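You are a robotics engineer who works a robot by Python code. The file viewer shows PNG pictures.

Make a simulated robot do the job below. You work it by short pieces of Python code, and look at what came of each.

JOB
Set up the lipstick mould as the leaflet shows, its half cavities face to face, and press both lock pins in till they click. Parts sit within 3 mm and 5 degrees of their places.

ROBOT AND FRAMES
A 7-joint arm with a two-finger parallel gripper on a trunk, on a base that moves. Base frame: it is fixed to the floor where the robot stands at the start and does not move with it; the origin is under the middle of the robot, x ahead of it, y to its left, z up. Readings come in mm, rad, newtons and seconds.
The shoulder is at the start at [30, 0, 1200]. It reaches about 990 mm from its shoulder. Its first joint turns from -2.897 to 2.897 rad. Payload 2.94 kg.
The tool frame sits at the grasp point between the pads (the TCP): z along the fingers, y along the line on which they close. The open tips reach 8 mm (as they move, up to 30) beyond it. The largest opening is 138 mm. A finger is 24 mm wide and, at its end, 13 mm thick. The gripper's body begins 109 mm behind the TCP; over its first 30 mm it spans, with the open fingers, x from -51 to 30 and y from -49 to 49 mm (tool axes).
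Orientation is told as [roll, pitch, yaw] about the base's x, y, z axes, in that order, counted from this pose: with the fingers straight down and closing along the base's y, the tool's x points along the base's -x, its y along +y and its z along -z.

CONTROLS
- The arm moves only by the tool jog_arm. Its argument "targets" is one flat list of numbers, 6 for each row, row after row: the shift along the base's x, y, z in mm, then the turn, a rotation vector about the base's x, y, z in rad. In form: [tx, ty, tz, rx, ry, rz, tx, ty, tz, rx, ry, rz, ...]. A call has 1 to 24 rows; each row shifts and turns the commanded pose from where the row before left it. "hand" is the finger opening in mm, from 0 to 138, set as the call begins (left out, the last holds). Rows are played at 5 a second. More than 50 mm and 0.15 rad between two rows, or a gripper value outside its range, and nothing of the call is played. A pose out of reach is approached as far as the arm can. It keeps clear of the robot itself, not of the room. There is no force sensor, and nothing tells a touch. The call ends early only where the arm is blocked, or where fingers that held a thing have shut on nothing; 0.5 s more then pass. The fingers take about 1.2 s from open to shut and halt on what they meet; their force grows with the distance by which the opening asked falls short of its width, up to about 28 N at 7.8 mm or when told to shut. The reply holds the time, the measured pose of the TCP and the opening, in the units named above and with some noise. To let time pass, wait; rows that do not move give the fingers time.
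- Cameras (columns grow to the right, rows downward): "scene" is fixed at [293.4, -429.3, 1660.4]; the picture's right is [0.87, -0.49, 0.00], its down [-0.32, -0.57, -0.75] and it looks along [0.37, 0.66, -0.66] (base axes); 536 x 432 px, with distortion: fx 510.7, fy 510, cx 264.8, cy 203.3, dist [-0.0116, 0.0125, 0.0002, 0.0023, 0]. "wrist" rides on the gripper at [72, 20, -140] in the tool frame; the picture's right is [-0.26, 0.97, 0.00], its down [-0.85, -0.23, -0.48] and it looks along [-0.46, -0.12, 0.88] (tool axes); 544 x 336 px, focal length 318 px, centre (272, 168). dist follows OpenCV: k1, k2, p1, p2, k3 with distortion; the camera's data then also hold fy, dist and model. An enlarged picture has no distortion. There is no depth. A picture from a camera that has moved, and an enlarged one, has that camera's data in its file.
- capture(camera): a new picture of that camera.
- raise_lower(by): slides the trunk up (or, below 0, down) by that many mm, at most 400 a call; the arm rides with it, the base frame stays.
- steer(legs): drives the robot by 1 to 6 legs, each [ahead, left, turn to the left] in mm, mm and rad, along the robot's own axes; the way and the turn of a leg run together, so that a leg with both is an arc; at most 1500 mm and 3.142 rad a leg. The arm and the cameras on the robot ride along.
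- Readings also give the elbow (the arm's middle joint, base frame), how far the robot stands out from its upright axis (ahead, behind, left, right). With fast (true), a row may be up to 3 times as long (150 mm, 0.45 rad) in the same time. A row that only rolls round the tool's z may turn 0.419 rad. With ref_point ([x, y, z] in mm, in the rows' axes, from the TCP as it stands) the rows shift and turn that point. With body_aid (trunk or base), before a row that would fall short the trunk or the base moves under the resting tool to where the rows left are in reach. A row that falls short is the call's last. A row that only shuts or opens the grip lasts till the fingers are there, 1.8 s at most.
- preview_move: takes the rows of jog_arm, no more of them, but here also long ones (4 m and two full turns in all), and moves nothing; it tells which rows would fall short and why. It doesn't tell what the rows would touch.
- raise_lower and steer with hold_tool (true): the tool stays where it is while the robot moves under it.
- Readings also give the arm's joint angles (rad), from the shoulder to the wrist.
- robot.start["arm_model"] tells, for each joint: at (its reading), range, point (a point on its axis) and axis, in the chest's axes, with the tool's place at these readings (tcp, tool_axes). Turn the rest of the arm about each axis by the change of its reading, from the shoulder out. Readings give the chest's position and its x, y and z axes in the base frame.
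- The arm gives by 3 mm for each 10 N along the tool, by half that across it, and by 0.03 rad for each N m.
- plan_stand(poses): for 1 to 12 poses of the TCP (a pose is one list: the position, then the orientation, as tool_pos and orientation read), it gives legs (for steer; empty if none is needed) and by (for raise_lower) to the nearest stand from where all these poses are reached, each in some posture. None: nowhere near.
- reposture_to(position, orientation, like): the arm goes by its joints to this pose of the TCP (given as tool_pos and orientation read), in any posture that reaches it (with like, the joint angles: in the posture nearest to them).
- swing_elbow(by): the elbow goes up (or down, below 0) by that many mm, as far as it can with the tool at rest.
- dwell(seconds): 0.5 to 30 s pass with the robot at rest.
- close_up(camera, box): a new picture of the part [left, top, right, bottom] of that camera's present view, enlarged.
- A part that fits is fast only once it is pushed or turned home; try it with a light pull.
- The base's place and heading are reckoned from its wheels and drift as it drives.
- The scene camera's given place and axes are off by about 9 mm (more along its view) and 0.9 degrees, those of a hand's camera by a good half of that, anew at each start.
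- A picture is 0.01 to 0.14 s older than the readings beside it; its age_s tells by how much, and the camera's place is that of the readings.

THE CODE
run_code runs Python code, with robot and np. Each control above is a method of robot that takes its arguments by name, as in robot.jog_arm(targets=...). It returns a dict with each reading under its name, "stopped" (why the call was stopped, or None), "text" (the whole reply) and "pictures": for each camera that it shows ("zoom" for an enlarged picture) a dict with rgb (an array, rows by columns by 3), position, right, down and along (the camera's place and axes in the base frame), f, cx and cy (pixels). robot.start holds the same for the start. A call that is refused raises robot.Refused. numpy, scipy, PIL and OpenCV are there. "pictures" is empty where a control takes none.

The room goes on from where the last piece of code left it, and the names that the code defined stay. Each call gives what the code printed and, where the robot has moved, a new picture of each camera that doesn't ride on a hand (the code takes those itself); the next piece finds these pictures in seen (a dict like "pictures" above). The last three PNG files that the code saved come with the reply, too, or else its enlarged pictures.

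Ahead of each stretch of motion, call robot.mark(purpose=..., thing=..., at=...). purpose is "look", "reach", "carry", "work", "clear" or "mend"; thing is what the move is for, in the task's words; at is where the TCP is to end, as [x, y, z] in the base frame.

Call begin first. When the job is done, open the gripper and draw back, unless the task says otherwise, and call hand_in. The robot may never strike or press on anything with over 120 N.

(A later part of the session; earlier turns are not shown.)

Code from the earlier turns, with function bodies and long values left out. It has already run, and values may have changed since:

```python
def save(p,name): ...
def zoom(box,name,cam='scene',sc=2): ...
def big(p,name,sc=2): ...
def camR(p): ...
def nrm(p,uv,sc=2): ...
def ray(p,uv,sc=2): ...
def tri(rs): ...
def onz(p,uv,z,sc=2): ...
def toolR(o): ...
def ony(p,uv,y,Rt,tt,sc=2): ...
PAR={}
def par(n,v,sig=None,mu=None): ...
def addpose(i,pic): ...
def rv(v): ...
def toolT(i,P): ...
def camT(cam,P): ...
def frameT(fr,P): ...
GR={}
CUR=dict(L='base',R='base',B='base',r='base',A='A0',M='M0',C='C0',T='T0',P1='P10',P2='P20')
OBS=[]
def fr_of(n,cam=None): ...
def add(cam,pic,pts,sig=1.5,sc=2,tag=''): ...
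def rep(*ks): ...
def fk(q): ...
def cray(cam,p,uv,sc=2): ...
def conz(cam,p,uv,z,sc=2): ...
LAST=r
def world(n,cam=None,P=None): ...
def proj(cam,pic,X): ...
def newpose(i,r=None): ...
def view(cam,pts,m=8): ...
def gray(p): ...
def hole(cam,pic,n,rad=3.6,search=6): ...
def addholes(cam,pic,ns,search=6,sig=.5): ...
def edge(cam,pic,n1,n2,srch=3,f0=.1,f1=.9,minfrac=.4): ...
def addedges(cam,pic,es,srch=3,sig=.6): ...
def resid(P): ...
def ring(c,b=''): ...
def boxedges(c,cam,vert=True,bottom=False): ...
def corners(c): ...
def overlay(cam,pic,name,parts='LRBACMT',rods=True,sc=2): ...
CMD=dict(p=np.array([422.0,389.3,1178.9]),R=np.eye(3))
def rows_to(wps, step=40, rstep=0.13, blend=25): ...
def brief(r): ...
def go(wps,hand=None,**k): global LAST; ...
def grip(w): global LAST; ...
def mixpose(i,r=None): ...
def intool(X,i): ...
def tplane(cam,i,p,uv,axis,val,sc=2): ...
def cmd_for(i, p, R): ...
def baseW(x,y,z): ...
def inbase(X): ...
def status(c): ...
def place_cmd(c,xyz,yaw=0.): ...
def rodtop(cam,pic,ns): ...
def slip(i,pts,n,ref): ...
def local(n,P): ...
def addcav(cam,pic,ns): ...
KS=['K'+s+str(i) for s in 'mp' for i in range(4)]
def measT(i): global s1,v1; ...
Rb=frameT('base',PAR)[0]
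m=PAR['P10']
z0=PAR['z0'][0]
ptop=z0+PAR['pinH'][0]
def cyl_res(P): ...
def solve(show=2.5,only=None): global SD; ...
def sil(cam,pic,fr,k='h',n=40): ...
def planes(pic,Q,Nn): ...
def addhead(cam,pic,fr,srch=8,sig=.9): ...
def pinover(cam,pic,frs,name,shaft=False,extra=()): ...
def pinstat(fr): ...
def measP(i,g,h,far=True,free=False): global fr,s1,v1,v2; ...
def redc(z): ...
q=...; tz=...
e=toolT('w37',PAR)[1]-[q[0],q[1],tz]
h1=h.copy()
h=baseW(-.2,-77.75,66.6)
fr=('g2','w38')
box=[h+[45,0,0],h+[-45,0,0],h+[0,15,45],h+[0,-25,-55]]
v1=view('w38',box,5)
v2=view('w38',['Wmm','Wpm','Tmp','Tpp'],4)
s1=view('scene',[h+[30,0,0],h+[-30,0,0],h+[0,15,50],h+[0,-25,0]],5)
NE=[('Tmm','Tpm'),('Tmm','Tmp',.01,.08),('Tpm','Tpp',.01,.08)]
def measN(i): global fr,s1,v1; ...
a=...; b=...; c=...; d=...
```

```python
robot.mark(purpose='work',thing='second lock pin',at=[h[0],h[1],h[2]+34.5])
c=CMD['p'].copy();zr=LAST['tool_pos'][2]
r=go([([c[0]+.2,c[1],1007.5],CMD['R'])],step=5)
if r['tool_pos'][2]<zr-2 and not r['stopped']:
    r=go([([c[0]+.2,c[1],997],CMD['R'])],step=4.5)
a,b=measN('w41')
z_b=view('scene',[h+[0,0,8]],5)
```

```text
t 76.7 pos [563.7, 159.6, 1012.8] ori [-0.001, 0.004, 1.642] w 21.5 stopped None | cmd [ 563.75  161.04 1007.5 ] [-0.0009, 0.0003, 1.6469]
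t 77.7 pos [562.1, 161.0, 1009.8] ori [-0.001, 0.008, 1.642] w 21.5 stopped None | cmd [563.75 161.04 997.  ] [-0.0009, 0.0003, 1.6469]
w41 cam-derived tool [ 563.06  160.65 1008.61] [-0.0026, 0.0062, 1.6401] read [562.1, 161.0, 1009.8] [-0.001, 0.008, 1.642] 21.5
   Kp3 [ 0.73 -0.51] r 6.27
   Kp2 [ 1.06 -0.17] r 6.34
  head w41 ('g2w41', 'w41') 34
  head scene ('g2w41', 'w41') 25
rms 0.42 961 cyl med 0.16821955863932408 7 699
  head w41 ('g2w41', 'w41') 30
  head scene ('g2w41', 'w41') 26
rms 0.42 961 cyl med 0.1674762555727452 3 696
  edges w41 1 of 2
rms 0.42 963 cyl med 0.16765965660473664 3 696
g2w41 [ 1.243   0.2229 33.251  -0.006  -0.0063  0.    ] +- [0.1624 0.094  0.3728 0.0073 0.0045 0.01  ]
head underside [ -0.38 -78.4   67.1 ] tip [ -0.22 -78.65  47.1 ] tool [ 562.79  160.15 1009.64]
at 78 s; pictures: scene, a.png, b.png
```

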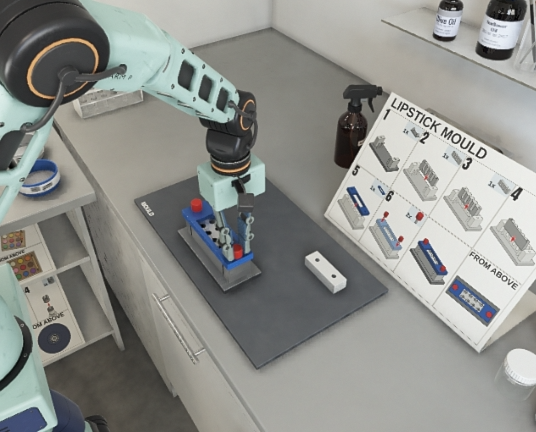

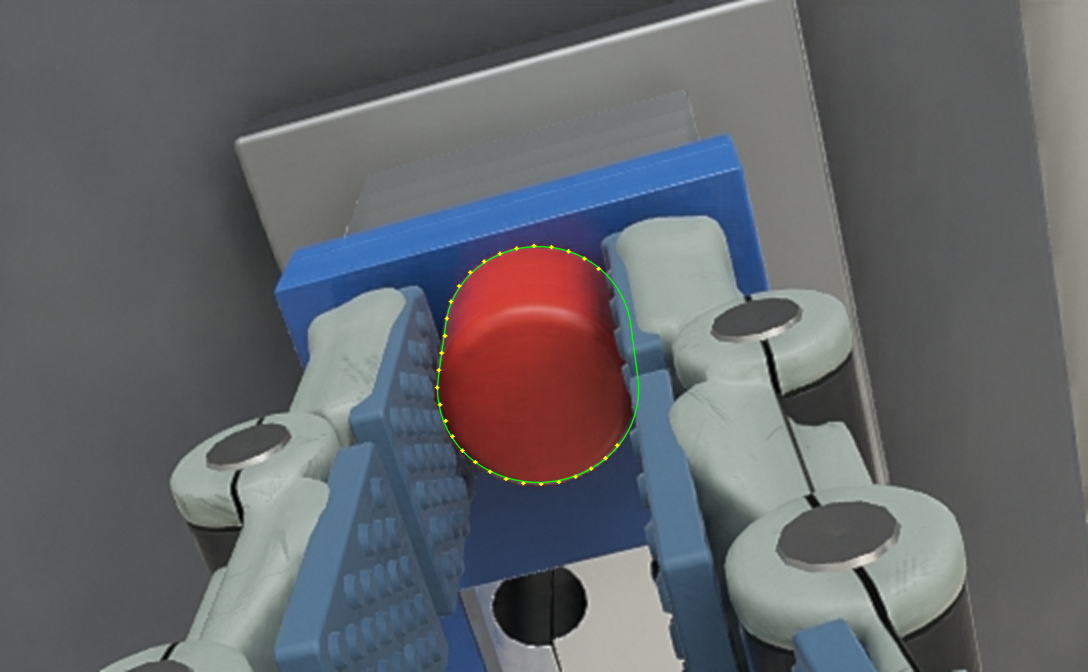

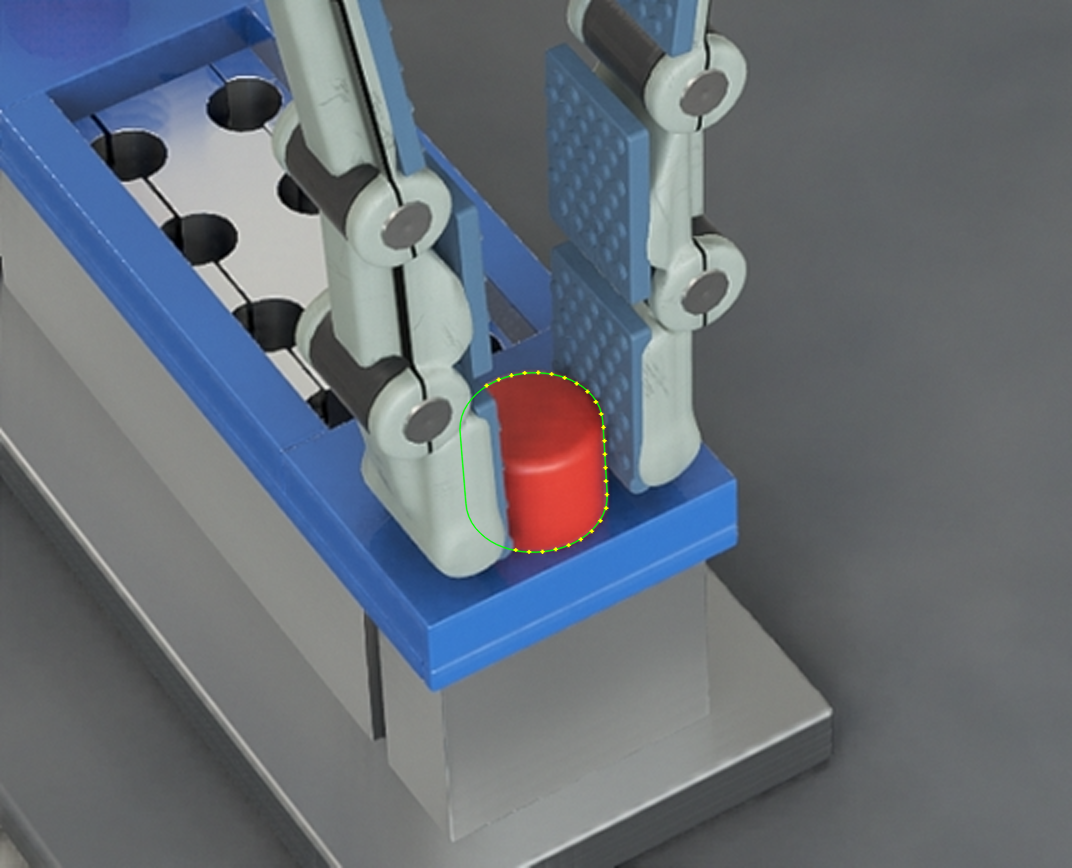

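```python
c=CMD['p'].copy()
r=go([([c[0],c[1],1012.0],CMD['R'])],step=7)
z_c=view('scene',[h+[0,0,8]],5);d=redc(z_c)-redc(z_b);print('pin picture shift px',d)
a,b=measN('w42')
s3=view('scene',corners('T')+corners('B')+[h1+[0,10,25]],3);overlay('scene',s3,'c.png',parts='TB',rods=False)
```

```text
t 78.6 pos [562.3, 160.7, 1009.6] ori [0.0, 0.004, 1.643] w 21.5 stopped None | cmd [ 563.75  161.04 1012.  ] [-0.0009, 0.0003, 1.6469]
pin picture shift px [0.79 0.17]
w42 cam-derived tool [ 563.03  161.53 1009.68] [0.0019, 0.0025, 1.641] read [562.3, 160.7, 1009.6] [0.0, 0.004, 1.643] 21.5
   Kp3 [1.32 1.87] r 6.29
   Kp2 [1.36 2.19] r 6.40
  head w42 ('g2w42', 'w42') 31
  head scene ('g2w42', 'w42') 25
rms 0.42 965 cyl med 0.1741690645447722 5 752
  head w42 ('g2w42', 'w42') 30
  head scene ('g2w42', 'w42') 25
rms 0.42 965 cyl med 0.17485589291607845 3 751
  edges w42 1 of 2
rms 0.42 967 cyl med 0.17426889743331786 3 751
g2w42 [ 1.1498  0.1681 33.2743 -0.0054 -0.0063  0.    ] +- [0.1568 0.0974 0.3501 0.007  0.0045 0.01  ]
head underside [ -0.34 -78.61  67.2 ] tip [ -0.23 -78.78  47.2 ] tool [ 562.9   159.73 1009.76]
at 79 s; pictures: scene, a.png, b.png, c.png
```

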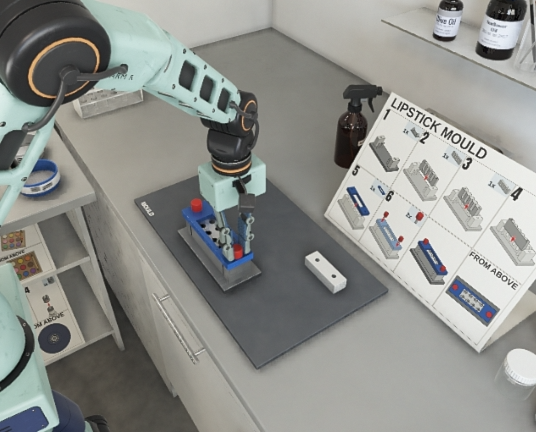

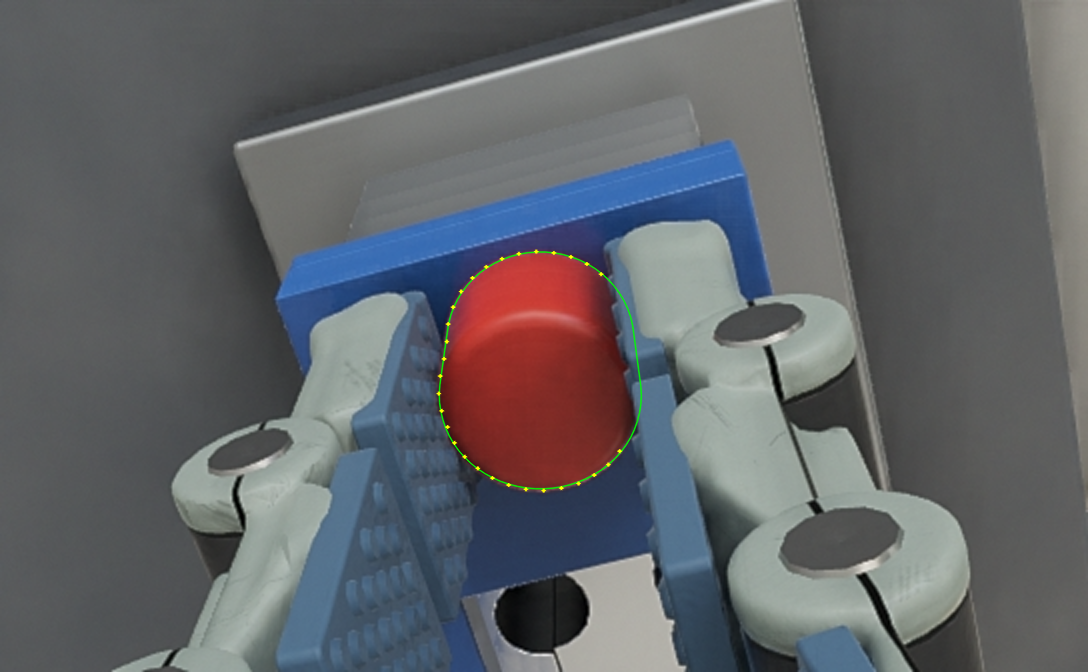

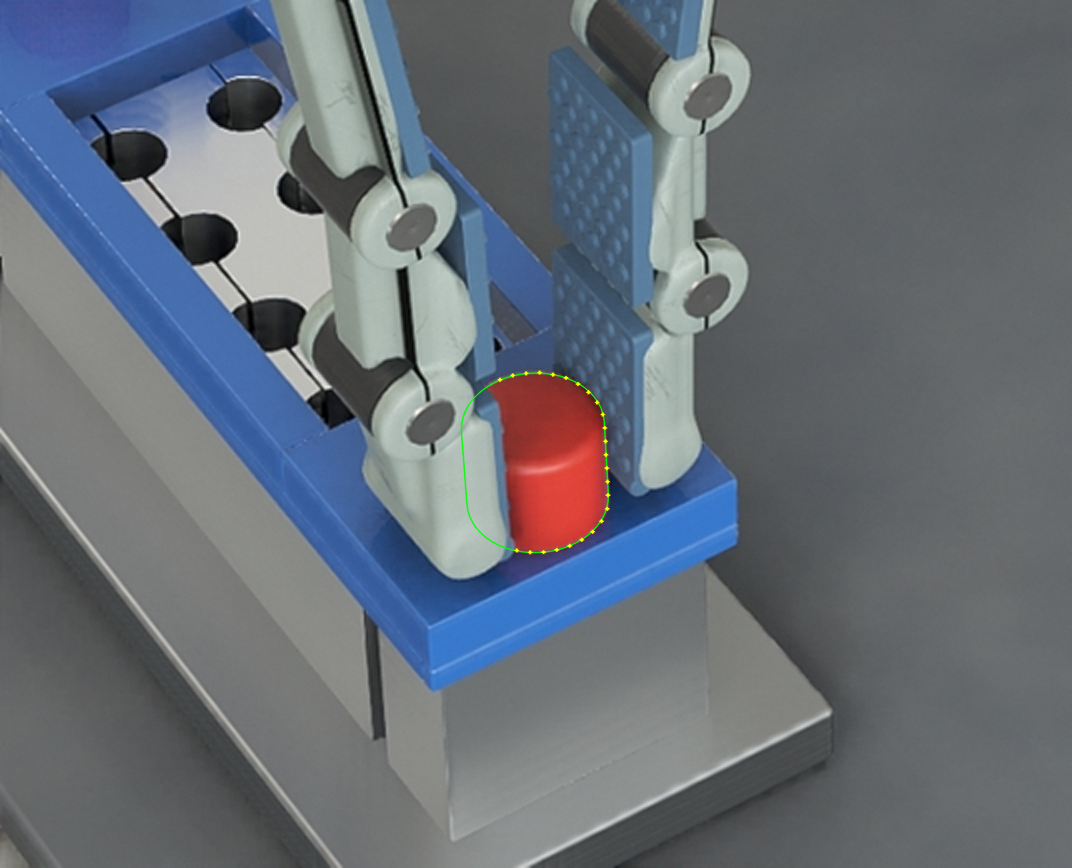

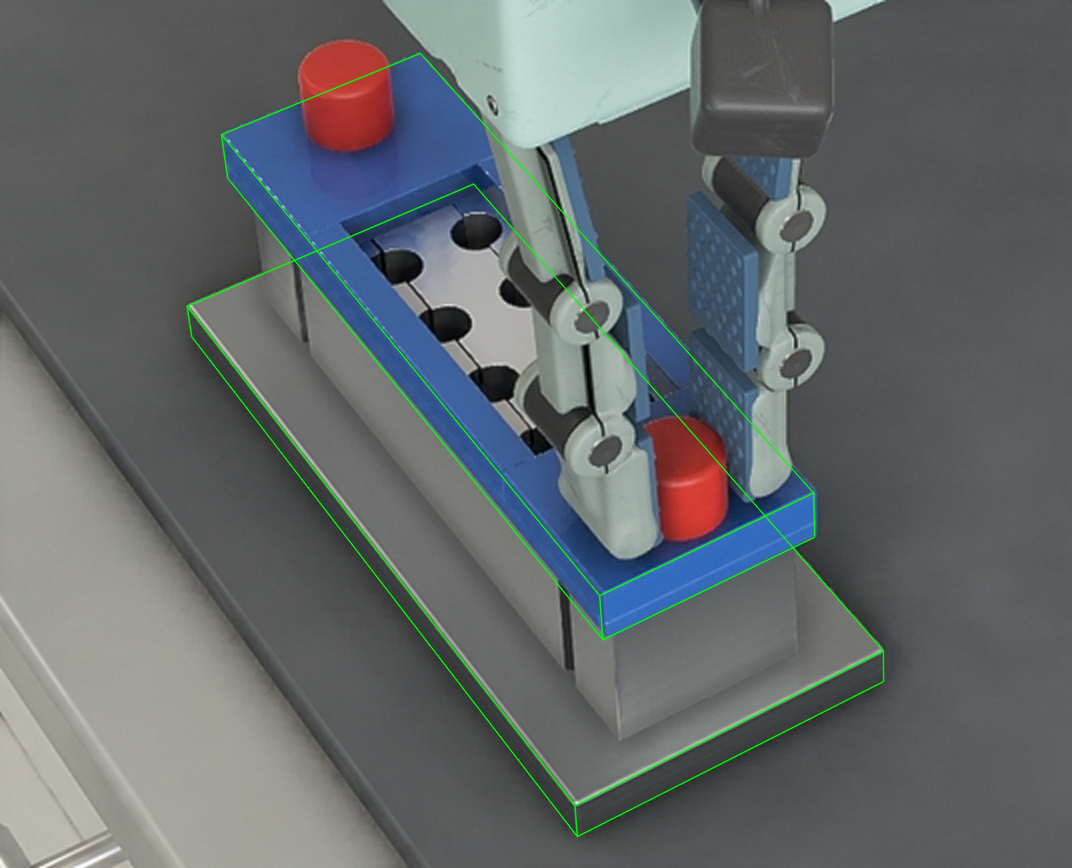

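```python
c=CMD['p'].copy()
robot.mark(purpose='clear',thing='lipstick mould',at=[c[0]-20,c[1],1160])
grip(45)
go([([c[0],c[1],1070],CMD['R']),([c[0]-20,c[1],1160],CMD['R'])],hand=110,step=40)
p=newpose('w43');mixpose('w43')
allp=corners('T')+corners('B')+[h1+[0,10,25]]
v1=view('w43',allp,4);s3=view('scene',allp,3)
par('T2',PAR['T1'],[1,1,1,.01,.01,.01]);CUR['T']=CUR['W']='T2'
addcav('w43',v1,KS)
addedges('scene',s3,boxedges('T','scene',True,True)+ring('W'),2);solve(only=['n_w43','T2'])
addedges('w43',v1,ring('T')+ring('W'),2)
par('F1',[*h1,0,0,0],[2,2,3,.02,.02,.01]);par('F2',[*h,0,0,0],[2,2,3,.02,.02,.01])
pics=[(cam,view(cam,[x+[0,0,9]],5),k) for cam in('scene','w43') for x,k in((h1,'F1'),(h,'F2'))]
for srch in (6,3):
    for cam,z,k in pics: addhead(cam,z,k,srch)
    solve(only=['n_w43','T2','F1','F2'])
status('T');pinstat('F1');pinstat('F2')
big(v1,'a.png');big(s3,'b.png');big(robot.capture(camera='scene')['pictures']['scene'],'c.png')
```

```text
t 79.4 pos [562.5, 160.4, 1013.8] ori [-0.001, -0.003, 1.641] w 44.3 stopped None | cmd [ 563.75  161.04 1012.  ] [-0.0009, 0.0003, 1.6469]
t 81.0 pos [540.3, 160.7, 1161.8] ori [-0.002, 0.004, 1.642] w 110.0 stopped None | cmd [ 543.75  161.04 1160.  ] [-0.0009, 0.0003, 1.6469]
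w43 cam-derived tool [ 541.22  161.42 1160.08] [-0.0018, 0.0022, 1.6414] read [540.3, 160.7, 1161.8] [-0.002, 0.004, 1.642] 110.0
   Km0 [ 2.67 -0.99] r 6.75
   Km1 [ 2.46 -0.28] r 6.55
   Km2 [ 2.53 -0.17] r 6.55
   Km3 [ 2.39 -0.12] r 6.50
   Kp0 [ 2.71 -0.6 ] r 6.16
   Kp1 [ 2.71 -0.4 ] r 6.07
   Kp2 [ 2.67 -0.33] r 6.03
   Kp3 [ 2.68 -0.13] r 6.01
  edges scene 12 of 13
rms 0.42 999 cyl med 0.17426889743331786 3 751
  edges w43 7 of 8
  head scene F1 32
  head scene F2 40
  head w43 F1 40
  head w43 F2 40
rms 0.42 1013 cyl med 0.18482990010422004 3 903
  head scene F1 32
  head scene F2 40
  head w43 F1 40
  head w43 F2 40
rms 0.42 1013 cyl med 0.18377896104528468 3 903
ThL_b [-0.17 78.29 51.93]
ThR_b [  0.33 -77.41  52.34]
ThL [-0.22 78.32 66.32]
ThR [  0.28 -77.37  66.73]
up in base [-0.0038, 0.0026, 1.0] long [-0.0032, 1.0, -0.0026]
head underside [ 0.06 77.56 66.42] tip [-0.   77.16 46.43] tool 
head underside [ -0.02 -77.91  66.23] tip [ -0.46 -78.52  46.25] tool
at 81 s; pictures: scene, a.png, b.png, c.png
```

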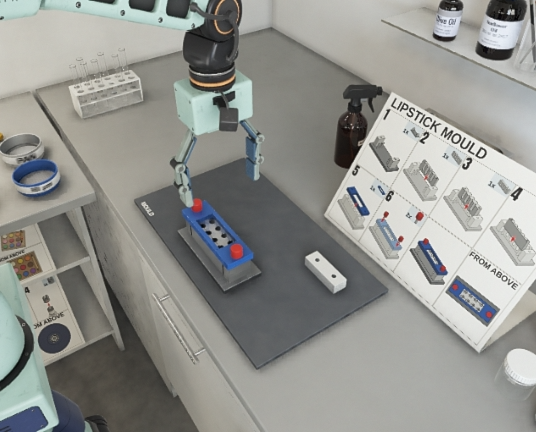

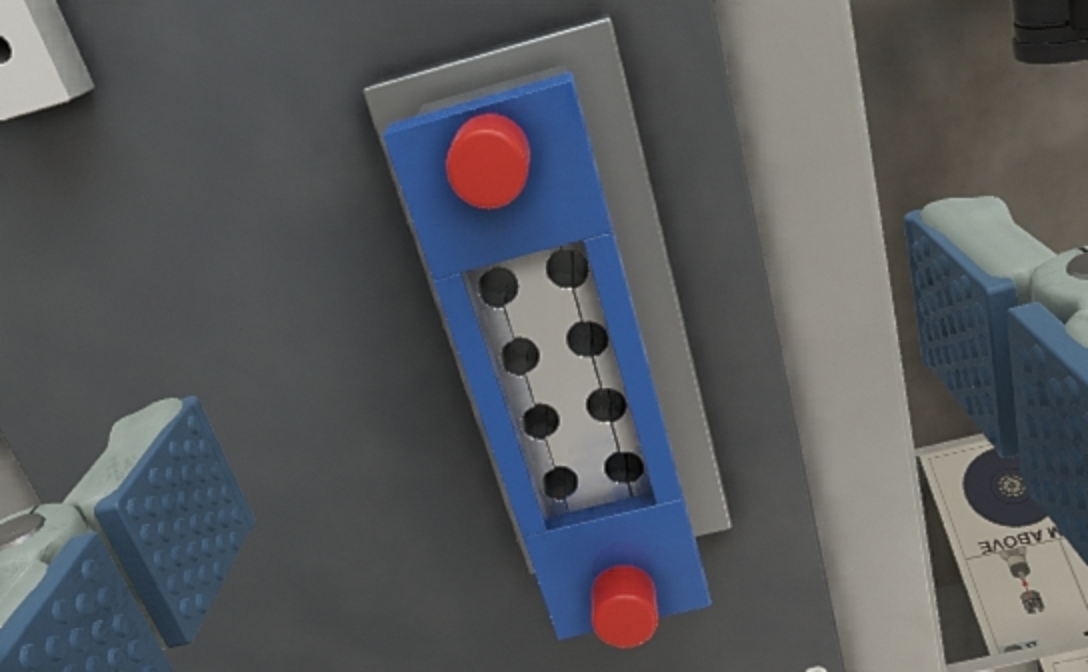

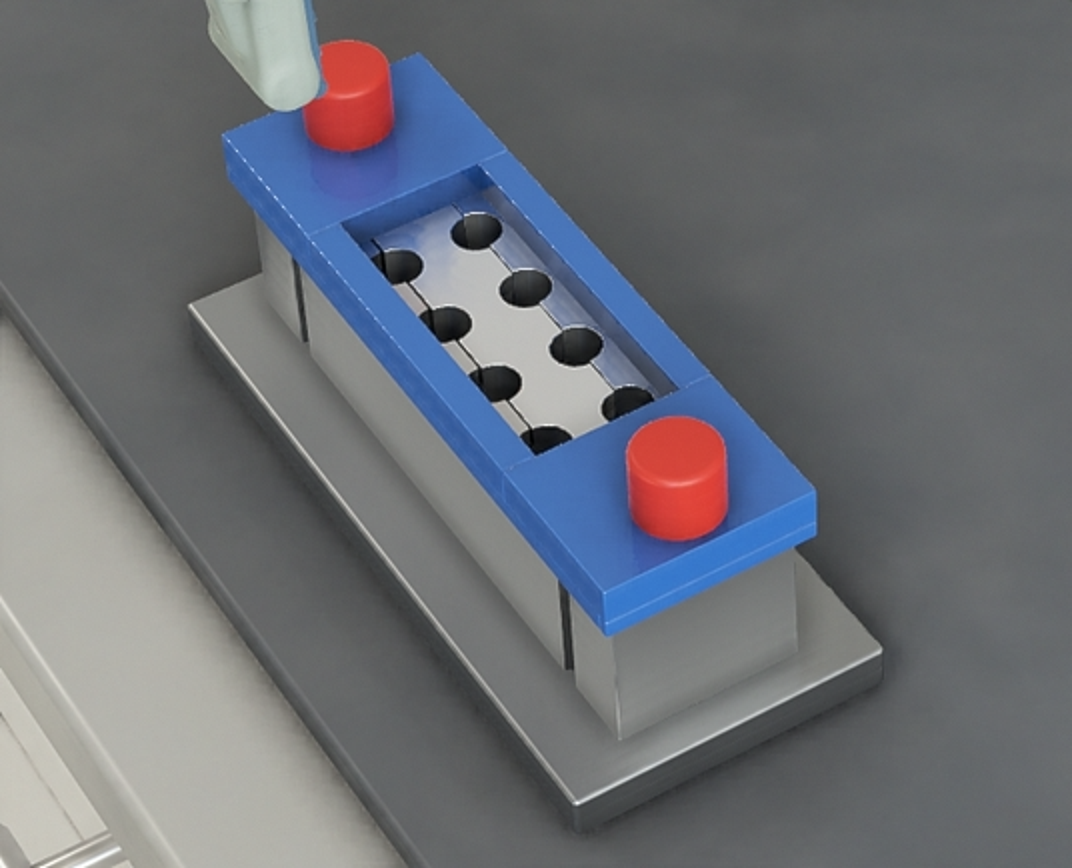

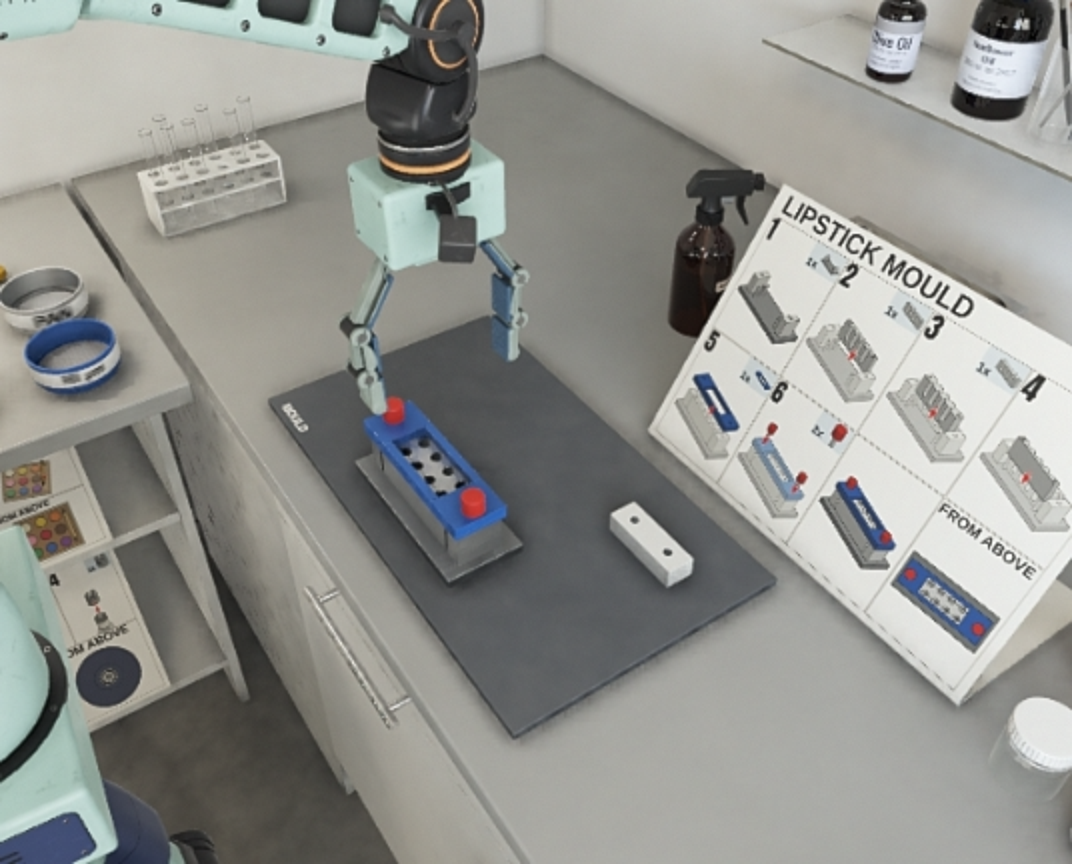

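Request:
hand_in()

```text
Handed in.
```

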